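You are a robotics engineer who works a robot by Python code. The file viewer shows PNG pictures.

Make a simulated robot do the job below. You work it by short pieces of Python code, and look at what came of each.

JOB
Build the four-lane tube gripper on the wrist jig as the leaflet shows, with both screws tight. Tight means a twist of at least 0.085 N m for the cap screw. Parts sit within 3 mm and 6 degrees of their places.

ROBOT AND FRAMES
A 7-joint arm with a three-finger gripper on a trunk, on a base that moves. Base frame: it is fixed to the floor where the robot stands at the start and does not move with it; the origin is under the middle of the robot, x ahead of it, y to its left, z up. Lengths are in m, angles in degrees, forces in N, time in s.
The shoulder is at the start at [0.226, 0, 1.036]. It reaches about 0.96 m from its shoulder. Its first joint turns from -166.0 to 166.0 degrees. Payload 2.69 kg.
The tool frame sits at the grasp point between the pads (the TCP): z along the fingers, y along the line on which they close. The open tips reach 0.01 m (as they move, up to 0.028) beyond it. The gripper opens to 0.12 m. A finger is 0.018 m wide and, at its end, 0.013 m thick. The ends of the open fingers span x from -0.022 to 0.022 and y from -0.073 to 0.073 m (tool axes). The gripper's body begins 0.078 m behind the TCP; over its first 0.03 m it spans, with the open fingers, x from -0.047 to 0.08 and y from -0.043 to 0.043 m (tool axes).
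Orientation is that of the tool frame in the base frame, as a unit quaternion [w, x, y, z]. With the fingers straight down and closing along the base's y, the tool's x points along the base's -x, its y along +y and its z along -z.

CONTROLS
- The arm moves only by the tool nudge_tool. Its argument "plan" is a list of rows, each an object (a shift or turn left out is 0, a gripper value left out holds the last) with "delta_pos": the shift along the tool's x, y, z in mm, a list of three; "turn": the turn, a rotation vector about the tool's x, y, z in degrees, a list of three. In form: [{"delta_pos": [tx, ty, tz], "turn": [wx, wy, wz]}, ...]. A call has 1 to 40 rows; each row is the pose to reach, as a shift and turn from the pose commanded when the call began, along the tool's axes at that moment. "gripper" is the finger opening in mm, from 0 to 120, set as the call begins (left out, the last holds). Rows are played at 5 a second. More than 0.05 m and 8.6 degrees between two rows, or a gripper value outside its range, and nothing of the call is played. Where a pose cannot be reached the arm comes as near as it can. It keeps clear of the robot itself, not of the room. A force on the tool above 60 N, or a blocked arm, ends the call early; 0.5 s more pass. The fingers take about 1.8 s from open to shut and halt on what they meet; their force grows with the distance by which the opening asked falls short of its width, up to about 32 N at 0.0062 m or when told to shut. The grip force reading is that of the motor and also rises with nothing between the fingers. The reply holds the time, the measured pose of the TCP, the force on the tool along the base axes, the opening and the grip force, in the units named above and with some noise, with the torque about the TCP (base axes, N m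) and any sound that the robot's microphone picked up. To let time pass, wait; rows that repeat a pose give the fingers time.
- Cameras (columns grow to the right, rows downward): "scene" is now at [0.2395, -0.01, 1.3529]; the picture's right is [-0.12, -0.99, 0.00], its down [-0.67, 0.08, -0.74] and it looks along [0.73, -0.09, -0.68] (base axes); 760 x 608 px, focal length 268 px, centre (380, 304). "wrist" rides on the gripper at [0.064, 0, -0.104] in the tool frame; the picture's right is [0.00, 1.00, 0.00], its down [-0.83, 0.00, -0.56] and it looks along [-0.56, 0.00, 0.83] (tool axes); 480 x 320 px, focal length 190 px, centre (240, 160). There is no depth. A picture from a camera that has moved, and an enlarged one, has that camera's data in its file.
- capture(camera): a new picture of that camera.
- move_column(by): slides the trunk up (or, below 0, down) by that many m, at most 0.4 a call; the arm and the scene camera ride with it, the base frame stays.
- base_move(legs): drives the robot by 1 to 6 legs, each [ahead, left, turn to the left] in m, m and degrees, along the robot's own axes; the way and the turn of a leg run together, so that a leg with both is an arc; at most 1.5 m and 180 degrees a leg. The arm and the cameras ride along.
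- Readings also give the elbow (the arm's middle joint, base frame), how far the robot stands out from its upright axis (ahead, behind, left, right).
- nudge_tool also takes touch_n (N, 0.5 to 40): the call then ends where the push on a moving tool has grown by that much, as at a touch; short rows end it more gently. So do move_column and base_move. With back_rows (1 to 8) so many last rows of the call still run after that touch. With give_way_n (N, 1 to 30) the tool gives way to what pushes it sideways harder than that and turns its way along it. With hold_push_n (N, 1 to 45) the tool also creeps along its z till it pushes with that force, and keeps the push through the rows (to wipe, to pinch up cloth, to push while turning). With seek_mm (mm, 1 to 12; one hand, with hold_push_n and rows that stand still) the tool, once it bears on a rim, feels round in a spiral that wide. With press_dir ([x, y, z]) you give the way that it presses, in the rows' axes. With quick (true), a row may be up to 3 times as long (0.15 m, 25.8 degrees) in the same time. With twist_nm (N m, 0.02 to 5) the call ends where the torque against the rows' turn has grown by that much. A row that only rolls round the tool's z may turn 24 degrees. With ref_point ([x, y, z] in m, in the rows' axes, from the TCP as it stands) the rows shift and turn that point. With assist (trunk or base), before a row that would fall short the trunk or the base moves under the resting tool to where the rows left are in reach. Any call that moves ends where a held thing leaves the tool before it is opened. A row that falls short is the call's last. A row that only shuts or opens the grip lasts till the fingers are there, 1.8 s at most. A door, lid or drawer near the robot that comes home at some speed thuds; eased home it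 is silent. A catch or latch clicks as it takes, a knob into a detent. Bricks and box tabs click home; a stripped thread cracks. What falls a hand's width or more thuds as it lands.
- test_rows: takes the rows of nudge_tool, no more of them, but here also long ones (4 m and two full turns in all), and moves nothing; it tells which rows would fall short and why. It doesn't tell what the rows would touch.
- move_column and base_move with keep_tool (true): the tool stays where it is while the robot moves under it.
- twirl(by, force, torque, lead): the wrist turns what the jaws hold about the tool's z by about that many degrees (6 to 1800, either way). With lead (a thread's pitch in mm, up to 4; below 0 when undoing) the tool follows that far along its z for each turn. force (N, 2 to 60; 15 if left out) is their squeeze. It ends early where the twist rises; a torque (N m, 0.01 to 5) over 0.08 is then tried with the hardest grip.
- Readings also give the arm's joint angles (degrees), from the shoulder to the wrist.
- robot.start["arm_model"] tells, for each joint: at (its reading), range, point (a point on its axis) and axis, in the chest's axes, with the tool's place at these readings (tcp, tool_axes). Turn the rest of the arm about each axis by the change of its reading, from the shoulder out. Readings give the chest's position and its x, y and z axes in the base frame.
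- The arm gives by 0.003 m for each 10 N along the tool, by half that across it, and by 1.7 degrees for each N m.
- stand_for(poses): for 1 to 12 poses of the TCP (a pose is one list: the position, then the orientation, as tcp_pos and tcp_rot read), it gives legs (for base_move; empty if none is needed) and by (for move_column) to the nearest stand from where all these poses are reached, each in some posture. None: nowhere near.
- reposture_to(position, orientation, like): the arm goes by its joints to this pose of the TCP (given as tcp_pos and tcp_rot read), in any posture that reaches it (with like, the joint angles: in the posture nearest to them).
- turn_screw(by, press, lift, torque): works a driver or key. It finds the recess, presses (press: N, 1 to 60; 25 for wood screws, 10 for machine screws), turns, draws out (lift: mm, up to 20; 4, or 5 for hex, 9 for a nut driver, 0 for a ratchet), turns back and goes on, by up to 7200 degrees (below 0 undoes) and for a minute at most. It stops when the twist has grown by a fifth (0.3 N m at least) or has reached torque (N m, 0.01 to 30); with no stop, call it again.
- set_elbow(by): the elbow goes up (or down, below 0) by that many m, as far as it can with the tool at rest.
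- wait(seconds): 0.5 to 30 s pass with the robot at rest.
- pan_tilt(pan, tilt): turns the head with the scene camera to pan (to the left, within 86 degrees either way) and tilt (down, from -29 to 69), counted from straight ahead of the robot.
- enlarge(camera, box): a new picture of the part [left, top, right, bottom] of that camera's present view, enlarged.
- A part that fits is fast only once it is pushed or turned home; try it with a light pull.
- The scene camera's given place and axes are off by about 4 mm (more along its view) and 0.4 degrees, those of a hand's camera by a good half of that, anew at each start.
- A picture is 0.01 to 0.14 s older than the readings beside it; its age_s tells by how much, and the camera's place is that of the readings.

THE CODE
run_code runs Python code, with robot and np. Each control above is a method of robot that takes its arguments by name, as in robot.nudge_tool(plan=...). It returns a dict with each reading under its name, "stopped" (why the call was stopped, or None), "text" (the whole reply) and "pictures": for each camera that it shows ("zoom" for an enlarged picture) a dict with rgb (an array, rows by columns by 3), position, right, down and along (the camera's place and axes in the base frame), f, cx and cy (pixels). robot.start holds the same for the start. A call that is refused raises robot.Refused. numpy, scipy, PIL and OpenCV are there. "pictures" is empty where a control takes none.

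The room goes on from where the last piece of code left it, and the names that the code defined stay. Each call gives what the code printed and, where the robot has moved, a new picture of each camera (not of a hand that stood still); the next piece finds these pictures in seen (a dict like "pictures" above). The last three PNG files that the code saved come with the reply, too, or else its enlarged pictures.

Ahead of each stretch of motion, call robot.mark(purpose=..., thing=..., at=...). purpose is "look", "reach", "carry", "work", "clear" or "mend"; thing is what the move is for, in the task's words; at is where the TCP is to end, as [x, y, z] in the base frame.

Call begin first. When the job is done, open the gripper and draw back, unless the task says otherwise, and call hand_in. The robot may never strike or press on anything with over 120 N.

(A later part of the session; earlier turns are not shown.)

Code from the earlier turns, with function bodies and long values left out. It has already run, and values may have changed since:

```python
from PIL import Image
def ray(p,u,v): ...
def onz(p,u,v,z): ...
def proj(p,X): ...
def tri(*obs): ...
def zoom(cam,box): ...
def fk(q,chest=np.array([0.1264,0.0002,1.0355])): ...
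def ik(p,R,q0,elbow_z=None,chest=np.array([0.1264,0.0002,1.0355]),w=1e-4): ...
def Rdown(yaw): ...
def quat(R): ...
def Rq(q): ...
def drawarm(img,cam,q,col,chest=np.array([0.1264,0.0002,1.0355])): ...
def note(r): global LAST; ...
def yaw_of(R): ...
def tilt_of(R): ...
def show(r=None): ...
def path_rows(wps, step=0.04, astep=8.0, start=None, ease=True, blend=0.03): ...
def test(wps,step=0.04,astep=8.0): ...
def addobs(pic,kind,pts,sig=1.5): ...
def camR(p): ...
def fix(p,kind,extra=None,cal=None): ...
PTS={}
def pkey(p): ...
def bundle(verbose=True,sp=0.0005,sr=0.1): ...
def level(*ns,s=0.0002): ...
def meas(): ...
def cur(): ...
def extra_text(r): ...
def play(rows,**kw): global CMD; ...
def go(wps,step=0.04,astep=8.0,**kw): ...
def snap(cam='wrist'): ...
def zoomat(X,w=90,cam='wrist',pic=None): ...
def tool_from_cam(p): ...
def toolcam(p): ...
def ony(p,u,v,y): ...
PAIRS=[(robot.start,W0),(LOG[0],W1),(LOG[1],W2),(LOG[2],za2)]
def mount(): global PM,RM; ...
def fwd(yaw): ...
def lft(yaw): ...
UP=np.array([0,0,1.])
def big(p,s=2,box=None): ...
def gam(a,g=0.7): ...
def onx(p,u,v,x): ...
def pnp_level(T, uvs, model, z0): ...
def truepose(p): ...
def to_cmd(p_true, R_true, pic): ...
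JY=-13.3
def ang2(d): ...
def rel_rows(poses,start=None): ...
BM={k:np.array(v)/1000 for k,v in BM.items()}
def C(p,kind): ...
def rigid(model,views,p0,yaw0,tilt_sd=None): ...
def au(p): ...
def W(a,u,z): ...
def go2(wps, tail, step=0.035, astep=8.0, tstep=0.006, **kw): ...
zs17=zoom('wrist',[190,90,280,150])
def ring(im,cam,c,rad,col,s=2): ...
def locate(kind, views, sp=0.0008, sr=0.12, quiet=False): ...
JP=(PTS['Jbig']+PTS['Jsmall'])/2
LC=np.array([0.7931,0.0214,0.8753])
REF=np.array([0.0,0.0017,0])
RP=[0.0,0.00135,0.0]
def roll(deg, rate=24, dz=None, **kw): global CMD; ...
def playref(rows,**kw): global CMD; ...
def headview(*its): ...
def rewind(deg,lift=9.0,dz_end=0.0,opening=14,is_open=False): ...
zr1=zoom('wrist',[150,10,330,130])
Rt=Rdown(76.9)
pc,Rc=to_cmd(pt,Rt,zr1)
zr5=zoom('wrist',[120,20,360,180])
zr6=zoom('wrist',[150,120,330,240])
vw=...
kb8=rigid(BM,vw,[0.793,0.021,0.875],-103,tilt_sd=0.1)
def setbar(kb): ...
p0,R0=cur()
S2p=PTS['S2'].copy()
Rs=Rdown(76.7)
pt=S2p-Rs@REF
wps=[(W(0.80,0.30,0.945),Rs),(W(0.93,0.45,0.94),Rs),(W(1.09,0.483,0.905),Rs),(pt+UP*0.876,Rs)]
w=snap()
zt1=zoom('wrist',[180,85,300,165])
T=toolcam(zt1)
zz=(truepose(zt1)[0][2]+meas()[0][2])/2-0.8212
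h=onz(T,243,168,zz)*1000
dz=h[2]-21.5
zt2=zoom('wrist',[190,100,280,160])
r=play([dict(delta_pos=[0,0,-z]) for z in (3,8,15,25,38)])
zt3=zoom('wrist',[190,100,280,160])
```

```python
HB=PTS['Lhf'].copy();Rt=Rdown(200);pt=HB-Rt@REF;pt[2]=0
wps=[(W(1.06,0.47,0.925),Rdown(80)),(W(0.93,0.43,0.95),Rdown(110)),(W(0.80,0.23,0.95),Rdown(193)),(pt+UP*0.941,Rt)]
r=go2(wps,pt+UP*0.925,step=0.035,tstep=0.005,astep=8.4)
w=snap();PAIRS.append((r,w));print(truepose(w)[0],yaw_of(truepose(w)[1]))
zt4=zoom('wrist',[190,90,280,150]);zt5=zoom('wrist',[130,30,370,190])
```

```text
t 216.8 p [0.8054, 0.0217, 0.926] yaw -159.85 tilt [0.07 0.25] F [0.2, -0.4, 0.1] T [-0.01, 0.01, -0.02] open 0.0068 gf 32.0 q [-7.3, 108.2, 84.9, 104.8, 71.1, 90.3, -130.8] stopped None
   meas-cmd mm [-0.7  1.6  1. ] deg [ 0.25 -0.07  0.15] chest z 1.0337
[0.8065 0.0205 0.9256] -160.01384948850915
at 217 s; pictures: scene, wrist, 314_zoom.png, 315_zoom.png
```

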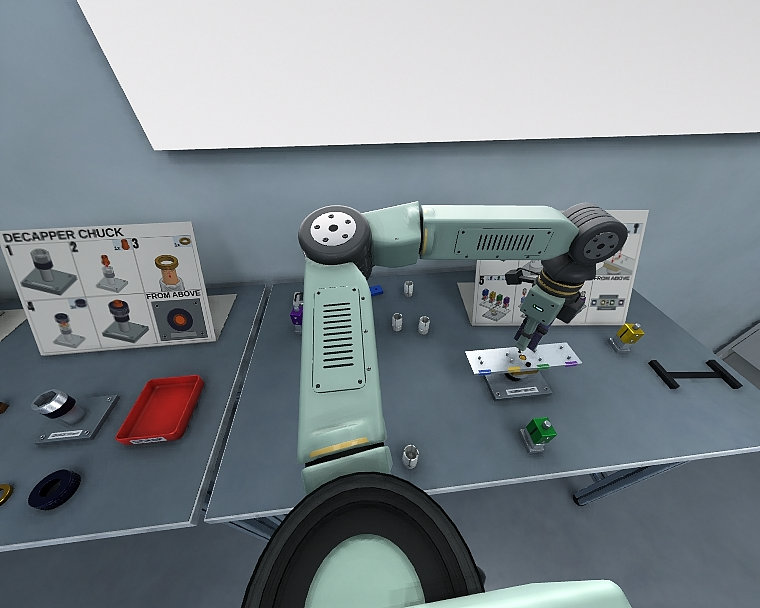

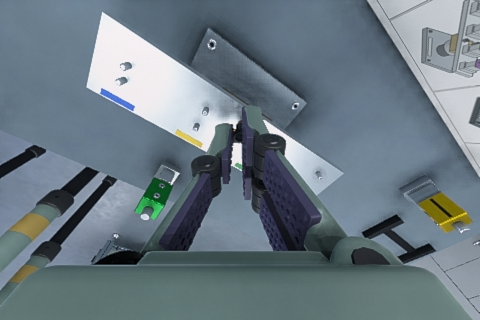

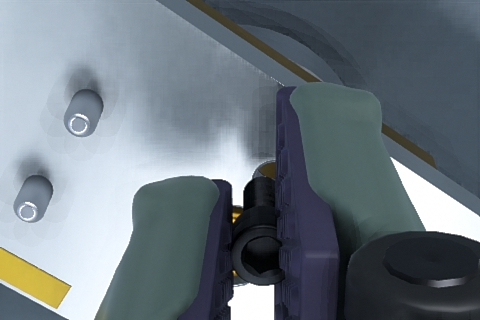

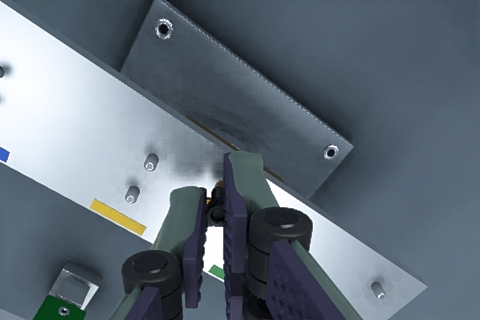

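```python
locate('w',[(zt5,dict(JsBL=(164,29),JsBR=(331,152),JBR=(353,146),LFL=(428,286),LpPf=(381,294)),0.8),(zt4,dict(LpYf=(79,124),LpYb=(27,212)),1.0)])
a,R=truepose(zt4);hole=R.T@(PTS['Lhf']-a)*1000;print('hole in tool',hole,'thread',R.T@(JP+0.014*fwd(JY)-a)*1000)
T=toolcam(zt4);im=gam(big(zt4,4),0.5)
for z,rad,col,x in ((0.0215,0.0047,(255,0,0),0.0),(0.040,0.0027,(0,255,0),0.0)): ring(im,T,[x,0.0016,z],rad,col,4)
ring(im,C(zt4,'w'),PTS['Lhf'],0.0038,(0,0,255),4)
im2=gam(big(zs17,4),0.5)
for z,rad,col,x in ((0.0207,0.0047,(255,0,0),0.0),(0.0392,0.0027,(0,255,0),0.0)): ring(im2,T,[x,0.0016,z],rad,col,4)
Image.fromarray(np.hstack([im[520:1200,840:1240],im2[520:1200,840:1240]])).save('a.png')
```

```text
locate w [-1.3 -1.3 -0.4] [-0.09 -0.04  0.24] res [-0.4  1.4 -0.3  0.9  1.1  1.4  0.5  0.1 -0.3  1.  -0.9 -0.6  0.5 -1.4]
hole in tool [-1.6825  3.4788 50.1598] thread [-1.9366  3.6162 65.4844]
at 217 s; pictures: a.png
```

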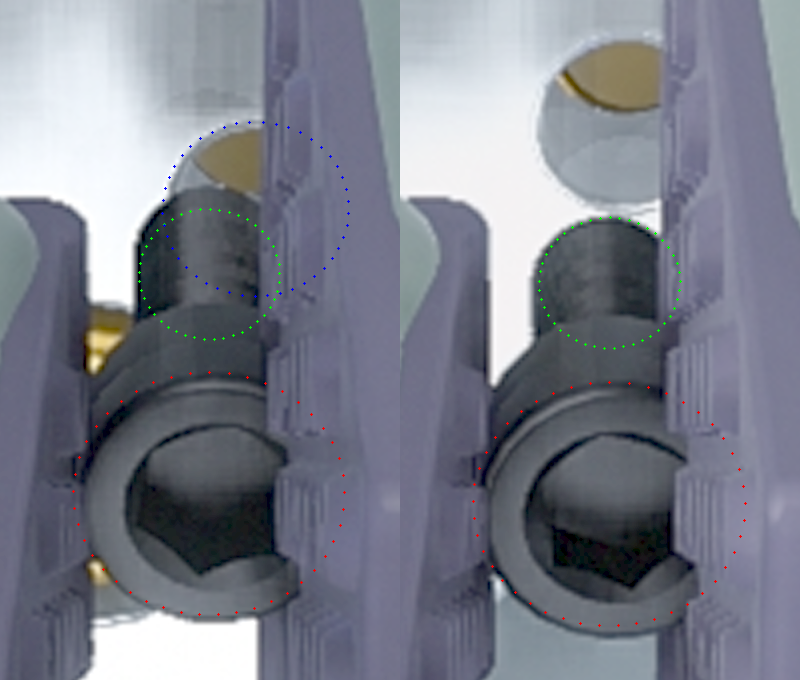

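```python
r=play([dict(delta_pos=[-2.4,2.0,z]) for z in (2,4.5,7,9,11,13,15,16.5,18,19.5,21,22.5)],touch_n=4)
cmd_lat=r['cmd']
w=snap();PAIRS.append((r,w));print(truepose(w)[0],yaw_of(truepose(w)[1]))
zt6=zoom('wrist',[190,90,280,150])
```

```text
t 219.6 p [0.8041, 0.0188, 0.908] yaw -159.85 tilt [0.09 0.13] F [1.5, 0.7, 0.5] T [-0.02, -0.04, 0.0] open 0.0068 gf 32.2 q [-6.9, 107.1, 86.7, 105.5, 72.7, 88.7, -131.4] stopped stopped in row 12: the force on the tool changed by as much as was asked; the commanded pose now lies on the row's line, as far along as the tool got
["stopped in row 12: the force on the tool changed by as much as was asked; the commanded pose now lies on the row's line, as far along as the tool got"]
   meas-cmd mm [-0.4  1.4  5.5] deg [ 0.13 -0.09  0.15] chest z 1.0336
[0.806  0.0198 0.9069] -159.997791987338
at 220 s; pictures: scene, wrist, 319_zoom.png
```

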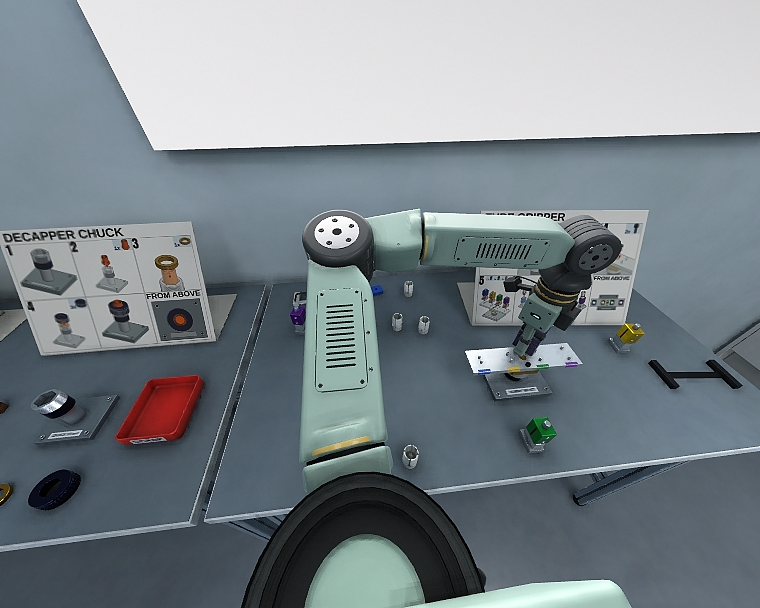

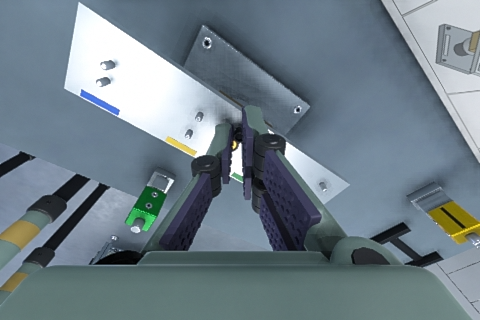

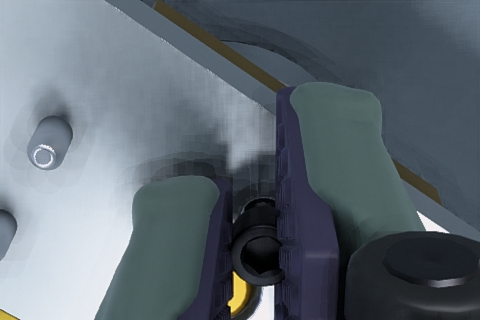

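```python
robot.mark(purpose='work',thing='cap screw',at=[0.8065,0.0183,0.905])
CMD=(np.array([cmd_lat[0][0],cmd_lat[0][1],0.9072]),cmd_lat[1])
rows=[dict(delta_pos=[0,0,1.2],turn=[0,0,5])]+[dict(delta_pos=[0,0,1.2],turn=[0,0,float(x)]) for x in np.linspace(17,283,15).round(1)]
r=playref(rows,twist_nm=0.15)
zt7=zoom('wrist',[190,90,280,150])
assert r['stopped'] is None
r=rewind(296,dz_end=0.6)
zt8=zoom('wrist',[190,90,280,150]);print(truepose(zt8)[0])
Image.fromarray(gam(np.hstack([zt7['rgb'],zt8['rgb']]),0.6)).save('a.png')
```

```text
t 223.4 p [0.805, 0.0165, 0.9056] yaw -83.35 tilt [-0.17  0.15] F [2.0, 2.3, 2.7] T [0.02, -0.09, 0.03] open 0.0068 gf 31.7 q [-5.0, 95.8, 78.3, 105.1, 81.0, 99.9, 149.5] stopped None
   meas-cmd [ 1.4  0.6 -0.4]
t 227.5 p [0.804, 0.0175, 0.9041] yaw -147.01 tilt [0. 0.] F [0.9, 0.1, -0.8] T [0.0, 0.0, -0.03] open 0.0141 gf 0.1 q [-6.9, 108.1, 87.9, 105.7, 72.0, 87.1, -144.0] stopped None
   meas-cmd [-0.2  0.3 -1.3]
[0.8045 0.0185 0.904 ]
at 228 s; pictures: scene, wrist, a.png
```

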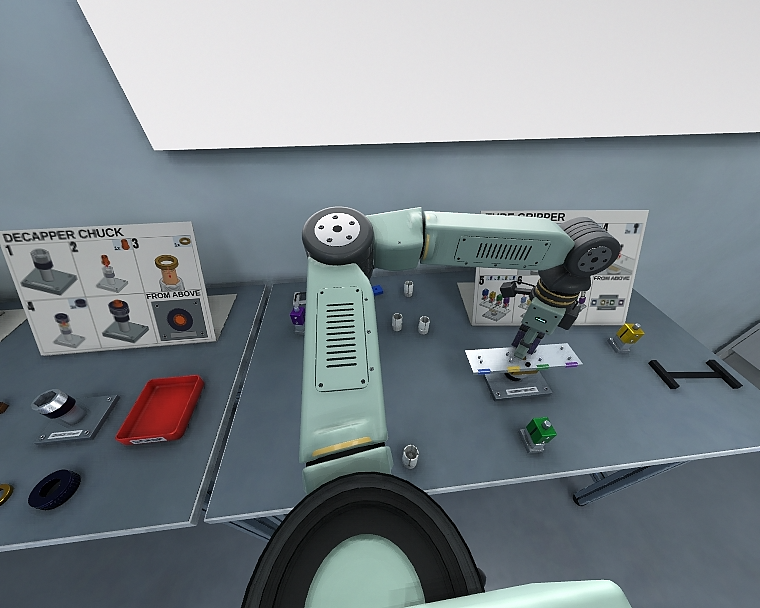

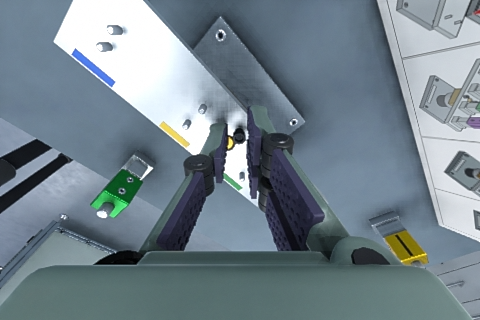

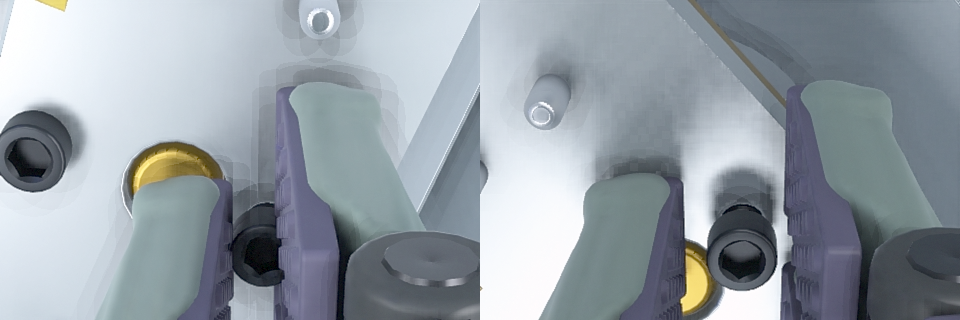

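```python
r=play([dict(delta_pos=[0,0,-0.7])],gripper=3)
for i in range(3):
    r=roll(296,twist_nm=0.12)
    if r['stopped'] is not None or abs(r['wrist_force'][2])>8: break
    r=rewind(296)
    print(truepose(snap())[0])
    if i<2: r=play([dict(delta_pos=[0,0,0])],gripper=3)
zt9=zoom('wrist',[190,90,280,150]);zt10=zoom('scene',[460,325,590,410])
Image.fromarray(np.hstack([gam(zt9['rgb'],0.6),zt10['rgb'][140:460]])).save('a.png')
```

```text
t 228.3 p [0.8035, 0.0179, 0.9043] yaw -146.90 tilt [0. 0.] F [1.7, 0.2, 0.1] T [0.0, -0.06, 0.02] open 0.0068 gf 19.3 q [-6.9, 108.2, 87.9, 105.8, 72.0, 87.2, -144.1] stopped None
   meas-cmd mm [-0.7  0.7 -1.8] deg [-0.  -0.   0.1] chest z 1.0327
t 231.4 p [0.8024, 0.0161, 0.9037] yaw -83.11 tilt [0.16 0.01] F [-0.2, 1.8, 0.4] T [0.07, -0.03, 0.07] open 0.0061 gf 18.8 q [-5.2, 95.8, 78.3, 105.6, 81.4, 99.5, 149.0] stopped None
   meas-cmd [-1.2  0.2 -2.4]
t 235.5 p [0.8037, 0.0186, 0.9053] yaw -147.01 tilt [-0.14  0.08] F [0.4, 0.2, -0.7] T [0.0, -0.02, -0.02] open 0.0138 gf 0.1 q [-7.0, 110.1, 89.2, 105.8, 70.4, 85.3, -143.5] stopped None
   meas-cmd [-0.5  1.4 -0.8]
[0.8035 0.0176 0.9058]
t 236.4 p [0.8037, 0.0183, 0.9045] yaw -147.01 tilt [0.22 0.07] F [2.4, 2.0, 1.1] T [0.08, -0.11, -0.01] open 0.0066 gf 21.2 q [-7.0, 110.1, 89.3, 105.8, 70.5, 85.4, -143.6] stopped None
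['mean force: [1.66, 0.25, 0.03]']
   meas-cmd mm [-0.5  1.1 -1.6] deg [ 0.06 -0.22 -0.01] chest z 1.0349
t 239.6 p [0.8044, 0.0178, 0.9034] yaw -83.51 tilt [0.07 0.25] F [1.2, 3.0, -0.1] T [0.05, 0.05, 0.01] open 0.006 gf 25.7 q [-5.1, 95.5, 78.9, 105.5, 81.6, 99.3, 149.5] stopped None
   meas-cmd [ 0.8  1.9 -2.7]
t 243.9 p [0.8034, 0.0175, 0.9057] yaw -147.01 tilt [ 0.14 -0.08] F [1.2, 2.5, 0.1] T [0.03, 0.0, 0.02] open 0.0138 gf 0.0 q [-6.9, 110.1, 89.2, 105.6, 70.3, 85.5, -143.4] stopped None
   meas-cmd [-0.8  0.3 -0.4]
[0.8036 0.0182 0.9059]
t 244.6 p [0.8041, 0.018, 0.9062] yaw -146.90 tilt [0.19 0.18] F [1.0, 3.4, 3.1] T [0.11, 0.0, 0.01] open 0.0055 gf 20.8 q [-6.8, 110.2, 89.3, 105.5, 70.3, 85.7, -143.5] stopped None
['mean force: [0.91, 2.55, 1.41]']
   meas-cmd mm [-0.1  0.8  0.1] deg [ 0.17 -0.19  0.1 ] chest z 1.0338
t 247.6 p [0.8043, 0.016, 0.9061] yaw -83.19 tilt [-0.16 -0.01] F [1.1, 0.9, 2.6] T [0.01, -0.01, -0.02] open 0.0052 gf 27.2 q [-5.3, 95.7, 78.8, 105.6, 81.3, 99.1, 149.4] stopped None
   meas-cmd [0.7 0.1 0. ]
t 251.9 p [0.8028, 0.0181, 0.9046] yaw -147.12 tilt [-0.14  0.08] F [0.3, 0.8, 0.7] T [0.01, -0.02, -0.02] open 0.0134 gf 0.1 q [-7.0, 110.0, 88.9, 105.5, 70.4, 85.7, -143.3] stopped None
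   meas-cmd [-1.4  0.9 -1.5]
[0.8059 0.0177 0.9054]
at 252 s; pictures: scene, wrist, a.png
```

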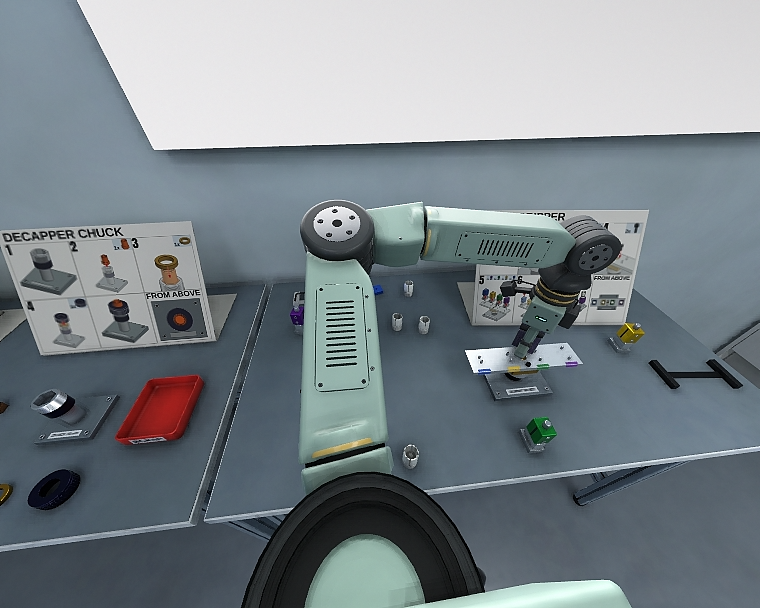

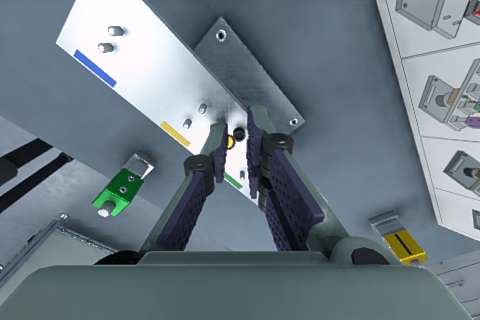

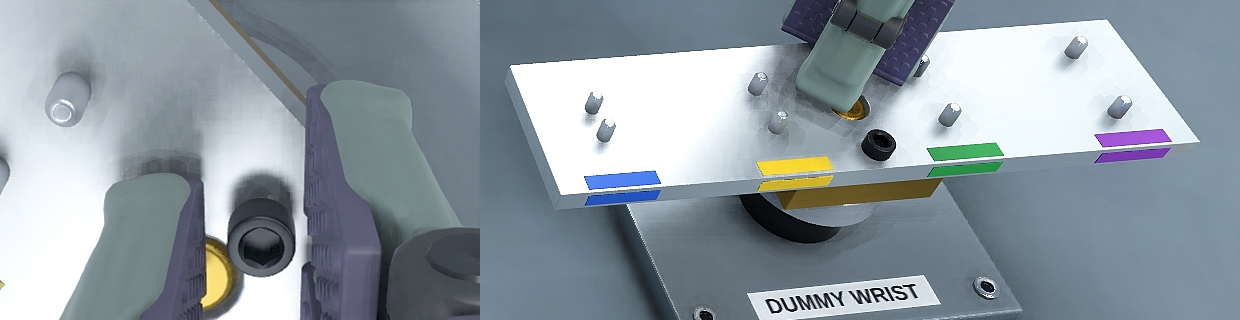

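```python
r=play([dict(delta_pos=[0,0,0])],gripper=3)
r=roll(296,twist_nm=0.1)
assert r['stopped'] is None
r=rewind(296)
print(truepose(snap())[0])
r=play([dict(delta_pos=[0,0,0])],gripper=3)
r=roll(yaw_of(cur()[1])%360+80,rate=18,twist_nm=0.08)
zt11=zoom('wrist',[190,90,280,150]);zt12=zoom('scene',[460,325,590,410])
Image.fromarray(np.hstack([gam(zt11['rgb'],0.6),zt12['rgb'][160:480]])).save('a.png')
```

```text
t 252.7 p [0.8029, 0.0185, 0.9049] yaw -147.01 tilt [-0.03  0.11] F [-0.3, 2.5, 0.6] T [0.03, -0.04, 0.05] open 0.0055 gf 22.9 q [-7.0, 110.0, 88.9, 105.5, 70.3, 85.8, -143.3] stopped None
['mean force: [0.93, 1.26, 0.55]']
   meas-cmd mm [-1.3  1.3 -1.2] deg [ 0.11  0.03 -0.01] chest z 1.0326
t 255.7 p [0.8046, 0.0163, 0.905] yaw -82.94 tilt [-0.02  0.32] F [-0.5, 1.1, 0.5] T [0.04, 0.02, 0.02] open 0.0055 gf 21.9 q [-5.1, 95.6, 78.9, 105.4, 81.4, 99.4, 149.1] stopped None
   meas-cmd [ 1.   0.4 -1.1]
t 259.9 p [0.8042, 0.0172, 0.9047] yaw -147.12 tilt [0. 0.] F [0.8, 1.4, -0.4] T [0.06, 0.0, 0.01] open 0.0144 gf 0.0 q [-6.9, 109.5, 88.8, 105.5, 70.8, 86.0, -143.4] stopped None
   meas-cmd [-0.  -0.  -1.4]
[0.8049 0.0181 0.9042]
t 260.9 p [0.804, 0.0188, 0.9051] yaw -147.12 tilt [0.15 0.28] F [1.1, 3.6, 2.0] T [0.05, -0.03, 0.01] open 0.0053 gf 29.5 q [-6.8, 109.6, 88.9, 105.5, 70.8, 86.1, -143.5] stopped None
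['mean force: [1.03, 1.91, 1.27]']
   meas-cmd mm [-0.2  1.6 -1. ] deg [ 0.28 -0.15 -0.12] chest z 1.0333
t 265.6 p [0.8031, 0.017, 0.9047] yaw -80.02 tilt [ 0.01 -0.16] F [1.2, -0.2, -2.1] T [-0.02, -0.1, 0.0] open 0.0053 gf 28.9 q [-5.4, 96.2, 78.6, 105.7, 80.8, 99.1, 146.0] stopped None
   meas-cmd [-0.5  1.2 -1.4]
at 266 s; pictures: scene, wrist, a.png
```

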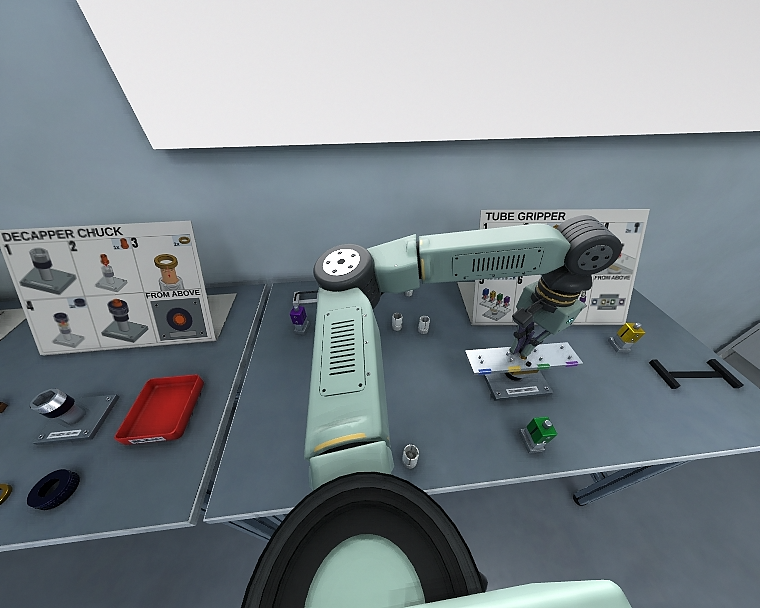

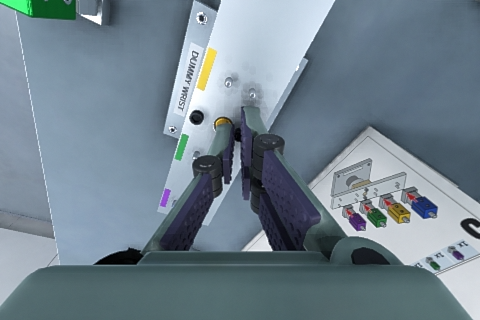

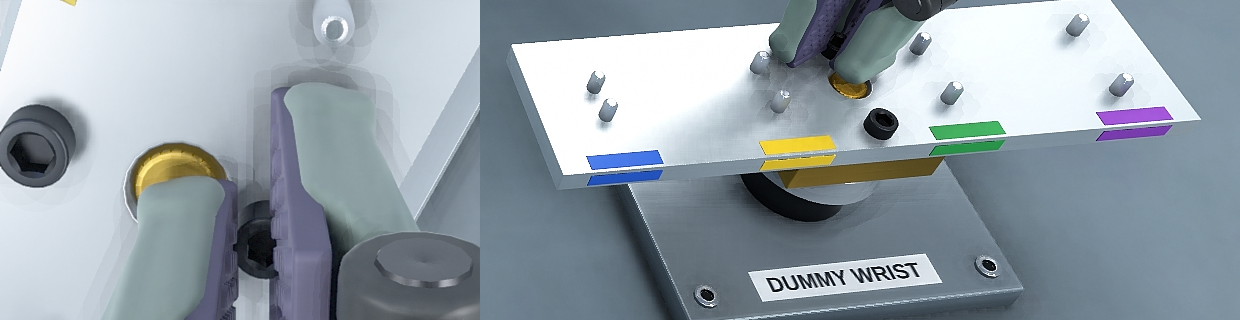

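```python
p0,R0=cur();y0=yaw_of(R0);SB_CMD=p0+R0@np.array(RP);print(SB_CMD)
robot.mark(purpose='mend',thing='lane bar',at=[LC[0],LC[1],0.894])
deg=77.4-y0;mid=deg-16;n=int(np.ceil(mid/23.9))
rows=[dict(delta_pos=[0,0,0],turn=[0,0,0]),dict(delta_pos=[0,0,-7],turn=[0,0,0]),dict(delta_pos=[0,0,-12],turn=[0,0,0])]
r=playref(rows,gripper=14)
rows=[dict(delta_pos=[0,0,0],turn=[0,0,round(-(deg-8)*(i+1)/(n+1),2)]) for i in range(n+1)]
p1,R1=cur();Rt=Rdown(77.4)
pc=SB_CMD-0.014*fwd(JY)+np.array([0.0012,0.0008,0]);pc[2]=0.894
rp=np.array(RP)
for z,s in ((22,0.6),(19,1),(12,1),(6,1),(2,1),(0,1)):
    pp=p1+(pc-p1)*s;pp[2]=pc[2]+z/1000
    d=R1.T@(pp+Rt@rp-(p1+R1@rp))*1000
    rows.append(dict(delta_pos=[round(float(x),2) for x in d],turn=[0,0,round(-deg,2)]))
r=playref(rows,gripper=68)
zu1=zoom('wrist',[120,20,360,180])
```

```text
[0.805  0.0161 0.9061]
t 267.5 p [0.8031, 0.0181, 0.9172] yaw -80.02 tilt [ 0.01 -0.16] F [-0.3, 0.4, -0.1] T [-0.01, 0.02, 0.02] open 0.0138 gf 0.1 q [-5.2, 97.2, 77.5, 105.2, 79.7, 100.0, 146.0] stopped None
   meas-cmd [-0.5  2.3 -0.9]
t 270.4 p [0.7925, 0.0212, 0.8937] yaw 77.34 tilt [-0.14  0.18] F [0.2, -0.1, 0.0] T [0.0, 0.0, -0.02] open 0.0675 gf 0.0 q [-6.8, 108.9, 89.0, 107.8, 71.6, 85.3, -10.2] stopped None
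   meas-cmd [-0.   1.1 -0.3]
at 270 s; pictures: scene, wrist, 352_zoom.png
```

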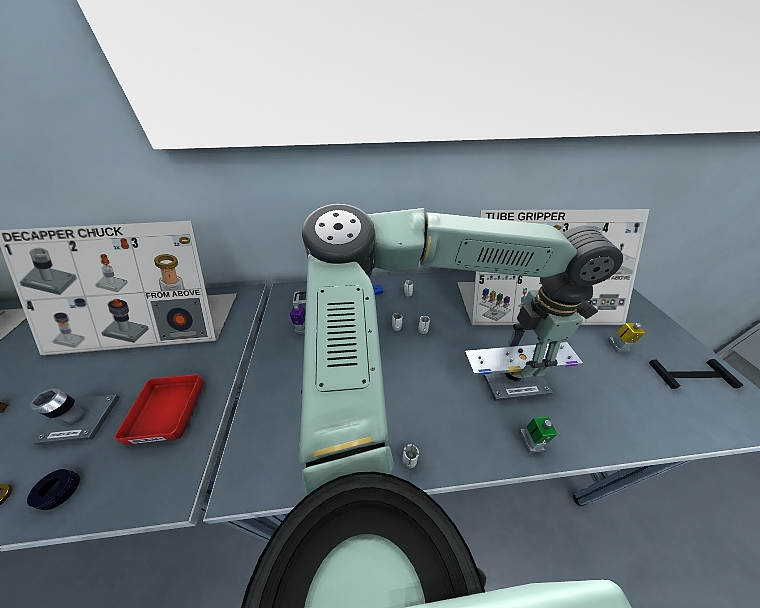

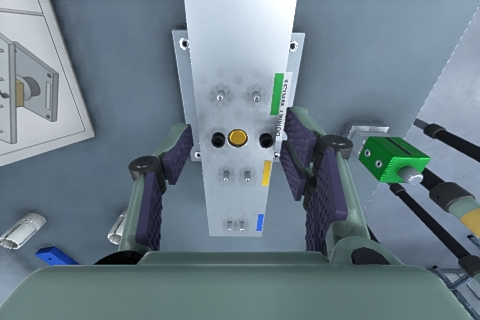

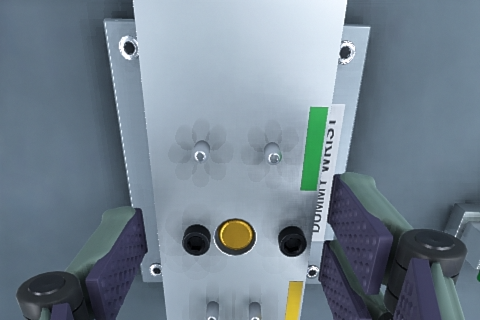

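```python
r=play([dict(delta_pos=[0,0,0])]*2,gripper=0)
zu2=zoom('wrist',[120,20,360,180])
p0,R0=cur()
robot.mark(purpose='reach',thing='cap screw',at=[0.8065,0.0183,0.905])
r=play([dict(delta_pos=[0,0,0])],gripper=64)
pc=p0+R0@np.array([0,-0.0153,0]);pc[2]=0.9057
r=go([(p0+UP*0.022,R0),(pc+UP*0.011,R0)],step=0.012)
r=play(rel_rows([(pc+UP*z/1000,R0) for z in (11,9,5,2,0)]),gripper=14)
zu3=zoom('wrist',[180,80,300,160]);print(truepose(zu3)[0])
Image.fromarray(np.hstack([zu2['rgb'],gam(zu3['rgb'],0.7)])).save('a.png')
```

```text
t 271.6 p [0.7926, 0.0211, 0.8938] yaw 77.34 tilt [-0.07  0.09] F [1.0, 0.0, 0.0] T [0.01, 0.03, 0.02] open 0.056 gf 31.7 q [-6.8, 108.9, 89.0, 107.8, 71.6, 85.3, -10.1] stopped None
['mean force: [0.15, 0.04, 0.21]']
   meas-cmd mm [ 0.1  1.  -0.2] deg [ 0.09  0.07 -0.06] chest z 1.0316
t 272.2 p [0.7925, 0.0211, 0.8938] yaw 77.34 tilt [-0.07  0.09] F [-0.7, 0.1, 0.1] T [0.02, 0.0, 0.0] open 0.0634 gf 0.0 q [-6.8, 108.9, 89.0, 107.8, 71.6, 85.3, -10.2] stopped None
['mean force: [0.34, 0.11, 0.18]']
   meas-cmd mm [-0.   1.  -0.2] deg [ 0.09  0.07 -0.06] chest z 1.0316
t 273.5 p [0.8068, 0.0176, 0.9161] yaw 77.34 tilt [0.02 0.16] F [-0.1, 0.7, 0.2] T [-0.01, 0.01, 0.0] open 0.0641 gf 0.1 q [-7.0, 108.9, 87.1, 104.7, 70.9, 88.0, -7.6] stopped None
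   meas-cmd mm [-0.7  0.8 -0.6] deg [ 0.16 -0.02 -0.06] chest z 1.0347
t 275.6 p [0.807, 0.0189, 0.9054] yaw 77.34 tilt [0.02 0.16] F [-0.7, 0.1, 0.1] T [0.0, -0.03, 0.02] open 0.0141 gf 0.2 q [-7.0, 108.2, 88.0, 105.3, 71.8, 87.2, -7.9] stopped None
   meas-cmd mm [-0.5  2.1 -0.3] deg [ 0.16 -0.02 -0.06] chest z 1.0347
[0.8083 0.0183 0.9054]
at 276 s; pictures: scene, wrist, a.png
```

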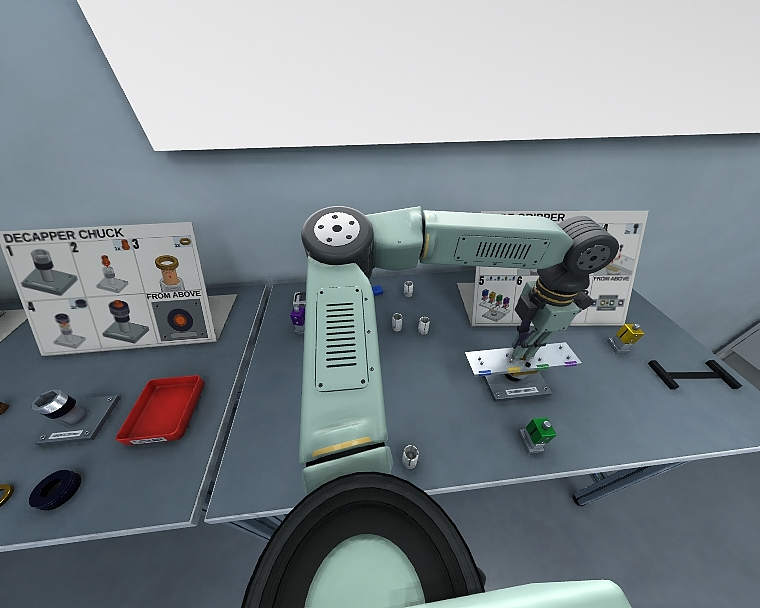

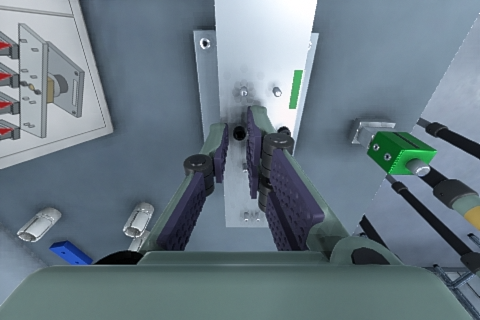

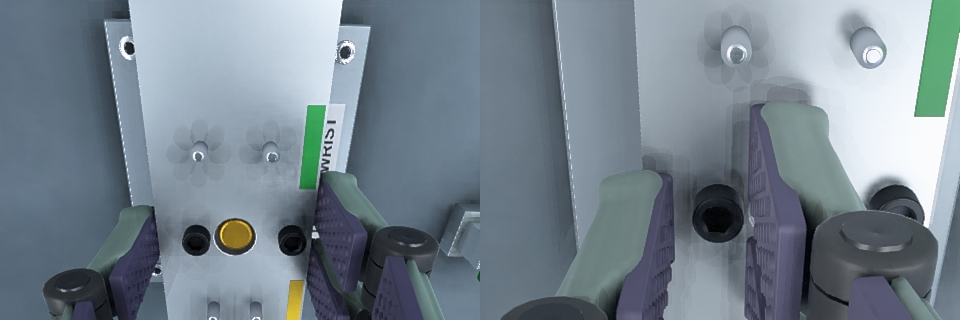

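```python
robot.mark(purpose='work',thing='cap screw',at=[0.8065,0.0183,0.905])
r=play([dict(delta_pos=[0.6,0,0.4])]*2,gripper=0)
zu4=zoom('wrist',[195,85,285,150])
r=roll(160,rate=7,twist_nm=0.13)
zu5=zoom('wrist',[195,85,285,150]);zu6=zoom('scene',[460,325,590,410])
Image.fromarray(np.hstack([gam(big(zu4,2,(160,150,320,310)),0.45),gam(big(zu5,2,(160,150,320,310)),0.45),zu6['rgb'][160:480]])).save('a.png')
```

```text
t 276.8 p [0.8073, 0.0185, 0.905] yaw 77.34 tilt [0.02 0.16] F [1.5, -1.2, 2.0] T [-0.02, -0.05, -0.03] open 0.0048 gf 30.5 q [-7.0, 108.2, 88.1, 105.3, 71.9, 87.1, -7.9] stopped None
   meas-cmd mm [-0.   2.3 -0.3] deg [ 0.16 -0.02 -0.06] chest z 1.0348
t 283.5 p [0.8039, 0.0163, 0.9053] yaw -36.36 tilt [ 0.11 -0.04] F [-1.0, -0.3, 0.0] T [-0.02, -0.04, -0.01] open 0.0048 gf 30.7 q [-5.9, 99.5, 81.6, 105.5, 78.7, 95.5, 103.2] stopped stopped in row 18: the torque grew by the amount asked; the commanded pose is now the measured one
['stopped in row 18: the torque grew by the amount asked; the commanded pose is now the measured one']
   meas-cmd [-1.3  0.9  0. ]
at 283 s; pictures: scene, wrist, a.png
```

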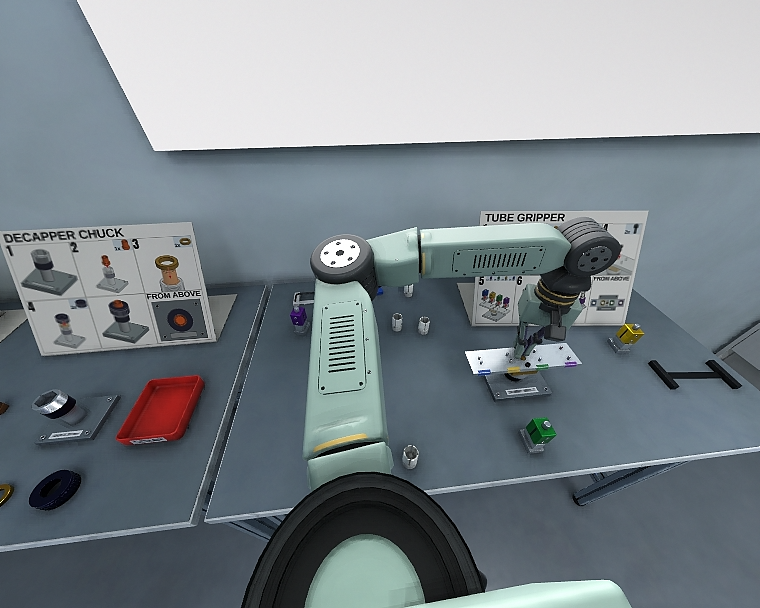

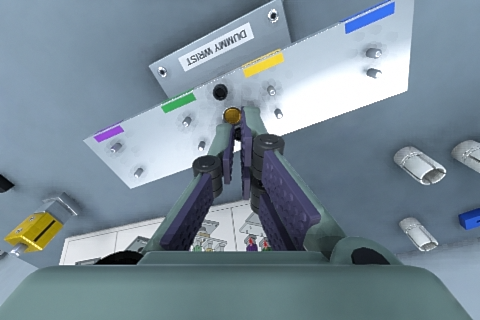

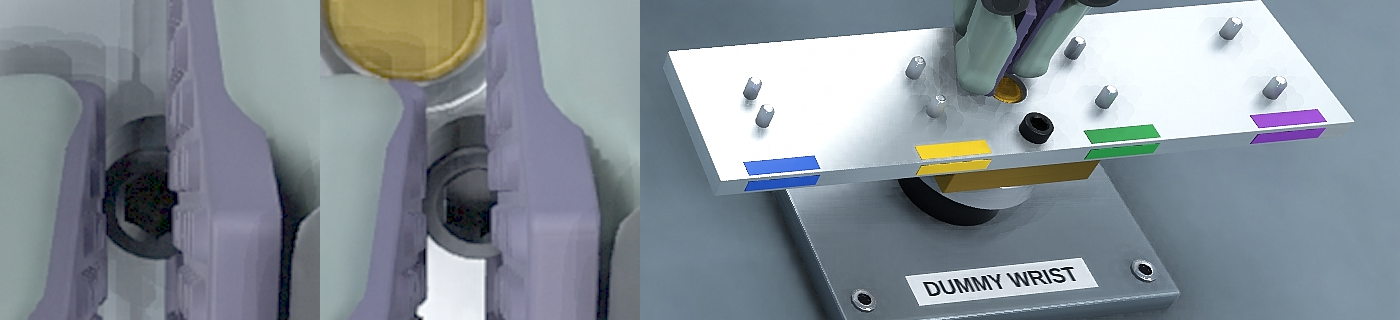

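```python
r=roll(8,rate=2.7,twist_nm=0.22)
r=roll(6,rate=2.5,twist_nm=0.22)
zu7=zoom('wrist',[195,85,285,150]);zu8=zoom('scene',[460,325,590,410])
Image.fromarray(np.hstack([gam(big(zu7,2,(160,150,320,310)),0.45),zu8['rgb'][160:480]])).save('a.png')
```

```text
t 284.8 p [0.8037, 0.0163, 0.9053] yaw -43.79 tilt [ 0.28 -0.23] F [2.7, -1.6, 0.6] T [-0.01, -0.02, 0.15] open 0.0048 gf 31.2 q [-5.8, 99.1, 81.2, 105.7, 79.1, 95.8, 110.3] stopped None
   meas-cmd [-1.4  0.8  0. ]
t 285.7 p [0.8036, 0.0165, 0.9053] yaw -49.80 tilt [ 0.16 -0.2 ] F [-0.5, -0.9, -0.4] T [0.01, -0.01, 0.1] open 0.0048 gf 30.8 q [-5.8, 98.7, 81.0, 105.7, 79.3, 96.1, 116.3] stopped None
   meas-cmd [-1.4  0.9  0. ]
at 286 s; pictures: scene, wrist, a.png
```

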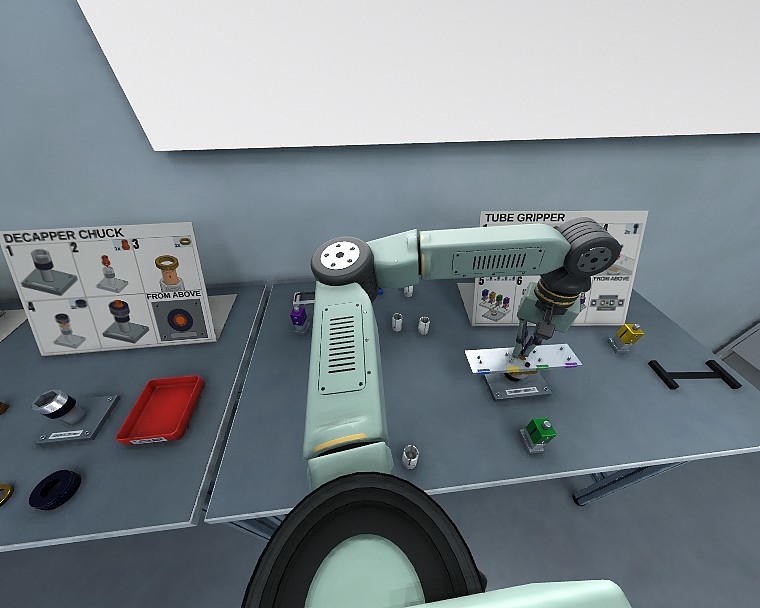

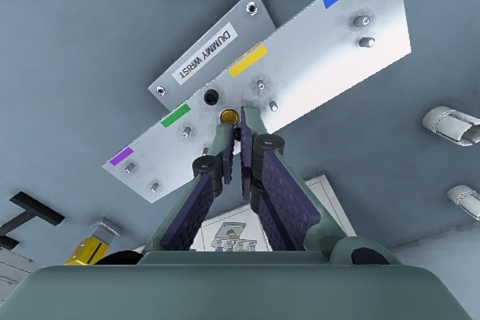

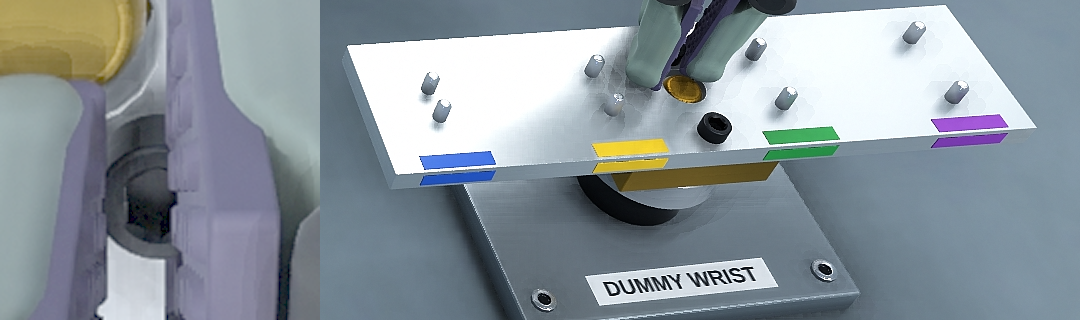

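```python
p0,R0=cur();y0=yaw_of(R0);SBc=p0+R0@np.array(RP);print(SBc)
robot.mark(purpose='reach',thing='cap screw',at=[0.7734,0.026,0.905])
rows=[dict(delta_pos=[0,0,0],turn=[0,0,0]),dict(delta_pos=[0,0,-7],turn=[0,0,0]),dict(delta_pos=[0,0,-11],turn=[0,0,0])]
deg=92-y0;n=int(np.ceil((deg-24)/23.9))
rows+=[dict(delta_pos=[0,0,-11],turn=[0,0,round(-(deg-24)*(i+1)/n,2)]) for i in range(n)]
d=R0.T@(-0.034*fwd(JY)+np.array([0.0005,0.0005,0]))*1000
for s,z,tt in ((0.4,-11,16),(0.8,-11,8),(1,-10,0),(1,-6,0),(1,-2.5,0),(1,0,0)):
    rows.append(dict(delta_pos=[round(d[0]*s,2),round(d[1]*s,2),z],turn=[0,0,round(-deg+tt,2)]))
r=playref(rows,gripper=14)
zu9=zoom('wrist',[180,80,300,160]);print(truepose(zu9)[0])
```

```text
[0.806  0.0165 0.9053]
t 289.0 p [0.7743, 0.0259, 0.9059] yaw 91.94 tilt [0.08 0.08] F [-0.6, -0.1, -0.3] T [0.0, -0.01, 0.0] open 0.014 gf 0.1 q [-6.6, 108.9, 86.8, 109.9, 71.1, 86.6, -27.6] stopped None
   meas-cmd [-0.5  1.1  0.6]
[0.776  0.0262 0.9047]
at 289 s; pictures: scene, wrist, 373_zoom.png
```

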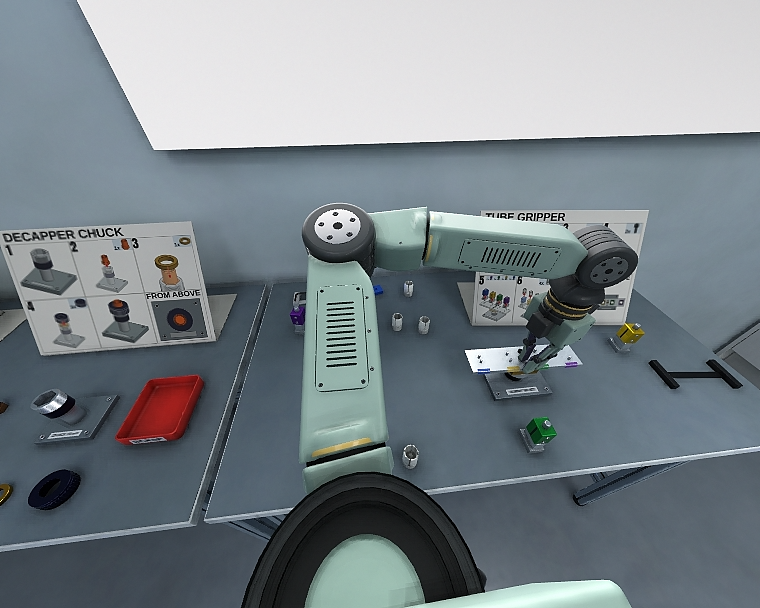

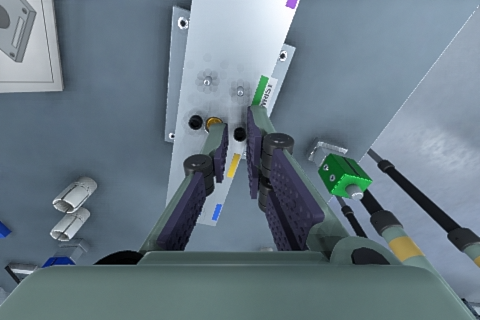

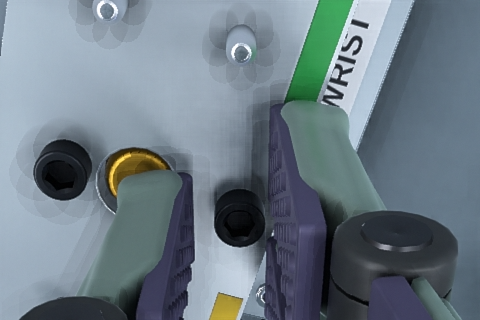

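```python
robot.mark(purpose='work',thing='cap screw',at=[0.7734,0.026,0.905])
r=play([dict(delta_pos=[0,0,0])]*2,gripper=0)
zv1=zoom('wrist',[195,85,285,150])
r=roll(40,rate=2.7,twist_nm=0.14)
zv2=zoom('wrist',[195,85,285,150]);zv3=zoom('scene',[460,325,590,410])
Image.fromarray(np.hstack([gam(big(zv1,2,(160,150,320,310)),0.45),gam(big(zv2,2,(160,150,320,310)),0.45),zv3['rgb'][160:480]])).save('a.png')
```

```text
t 290.2 p [0.7739, 0.0256, 0.9058] yaw 91.78 tilt [-0.08  0.08] F [-1.4, 0.4, -0.5] T [0.0, -0.06, -0.1] open 0.0074 gf 32.0 q [-6.6, 108.9, 86.8, 109.9, 71.1, 86.5, -27.5] stopped None
['mean force: [-1.25, 0.29, 0.19]']
   meas-cmd mm [-0.9  0.8  0.5] deg [ 0.08  0.08 -0.21] chest z 1.0331
t 291.4 p [0.7748, 0.0253, 0.9054] yaw 88.38 tilt [ 0.32 -0.  ] F [0.0, 0.2, -0.4] T [-0.01, -0.04, 0.12] open 0.0032 gf 28.9 q [-6.7, 108.7, 86.7, 110.1, 71.7, 86.8, -24.2] stopped stopped in row 4: the torque grew by the amount asked; the commanded pose is now the measured one
['stopped in row 4: the torque grew by the amount asked; the commanded pose is now the measured one']
   meas-cmd [0.  0.5 0.1]
at 291 s; pictures: scene, wrist, a.png
```

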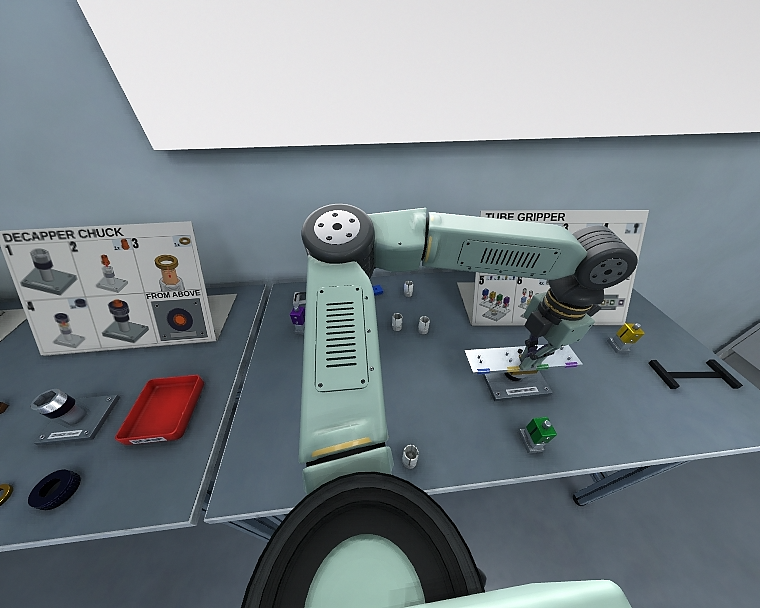

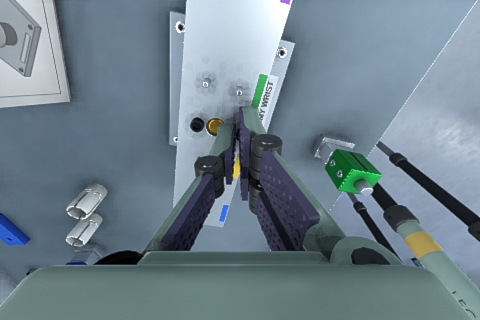

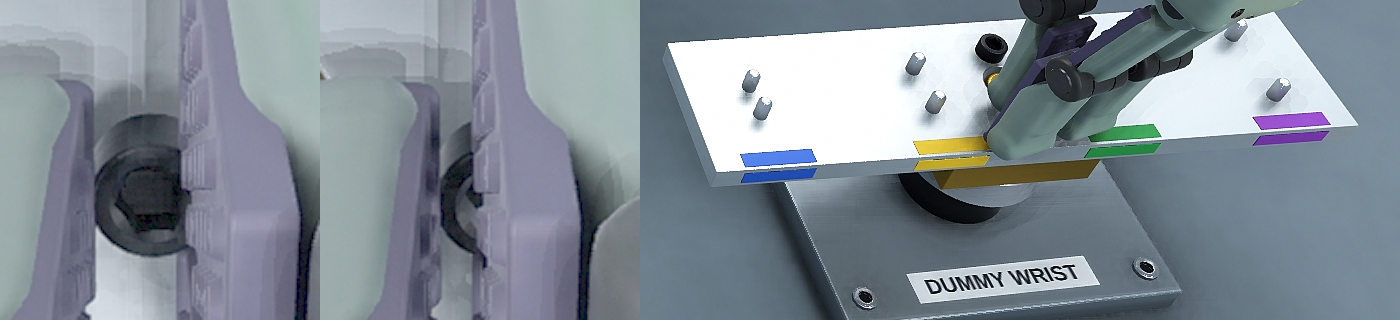

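```python
r=roll(6,rate=2.5,twist_nm=0.15)
zv4=zoom('wrist',[195,85,285,150]);zv5=zoom('scene',[460,325,590,410])
Image.fromarray(np.hstack([gam(big(zv4,2,(160,150,320,310)),0.45),zv5['rgb'][160:480]])).save('a.png')
```

```text
t 292.5 p [0.7771, 0.0252, 0.9052] yaw 82.46 tilt [ 0.72 -0.13] F [4.8, -1.9, 0.0] T [-0.05, -0.14, 0.0] open 0.0002 gf 25.9 q [-6.6, 108.2, 86.4, 110.1, 72.4, 87.3, -18.4] stopped None
   meas-cmd [ 2.3  0.6 -0.1]
at 293 s; pictures: scene, wrist, a.png
```

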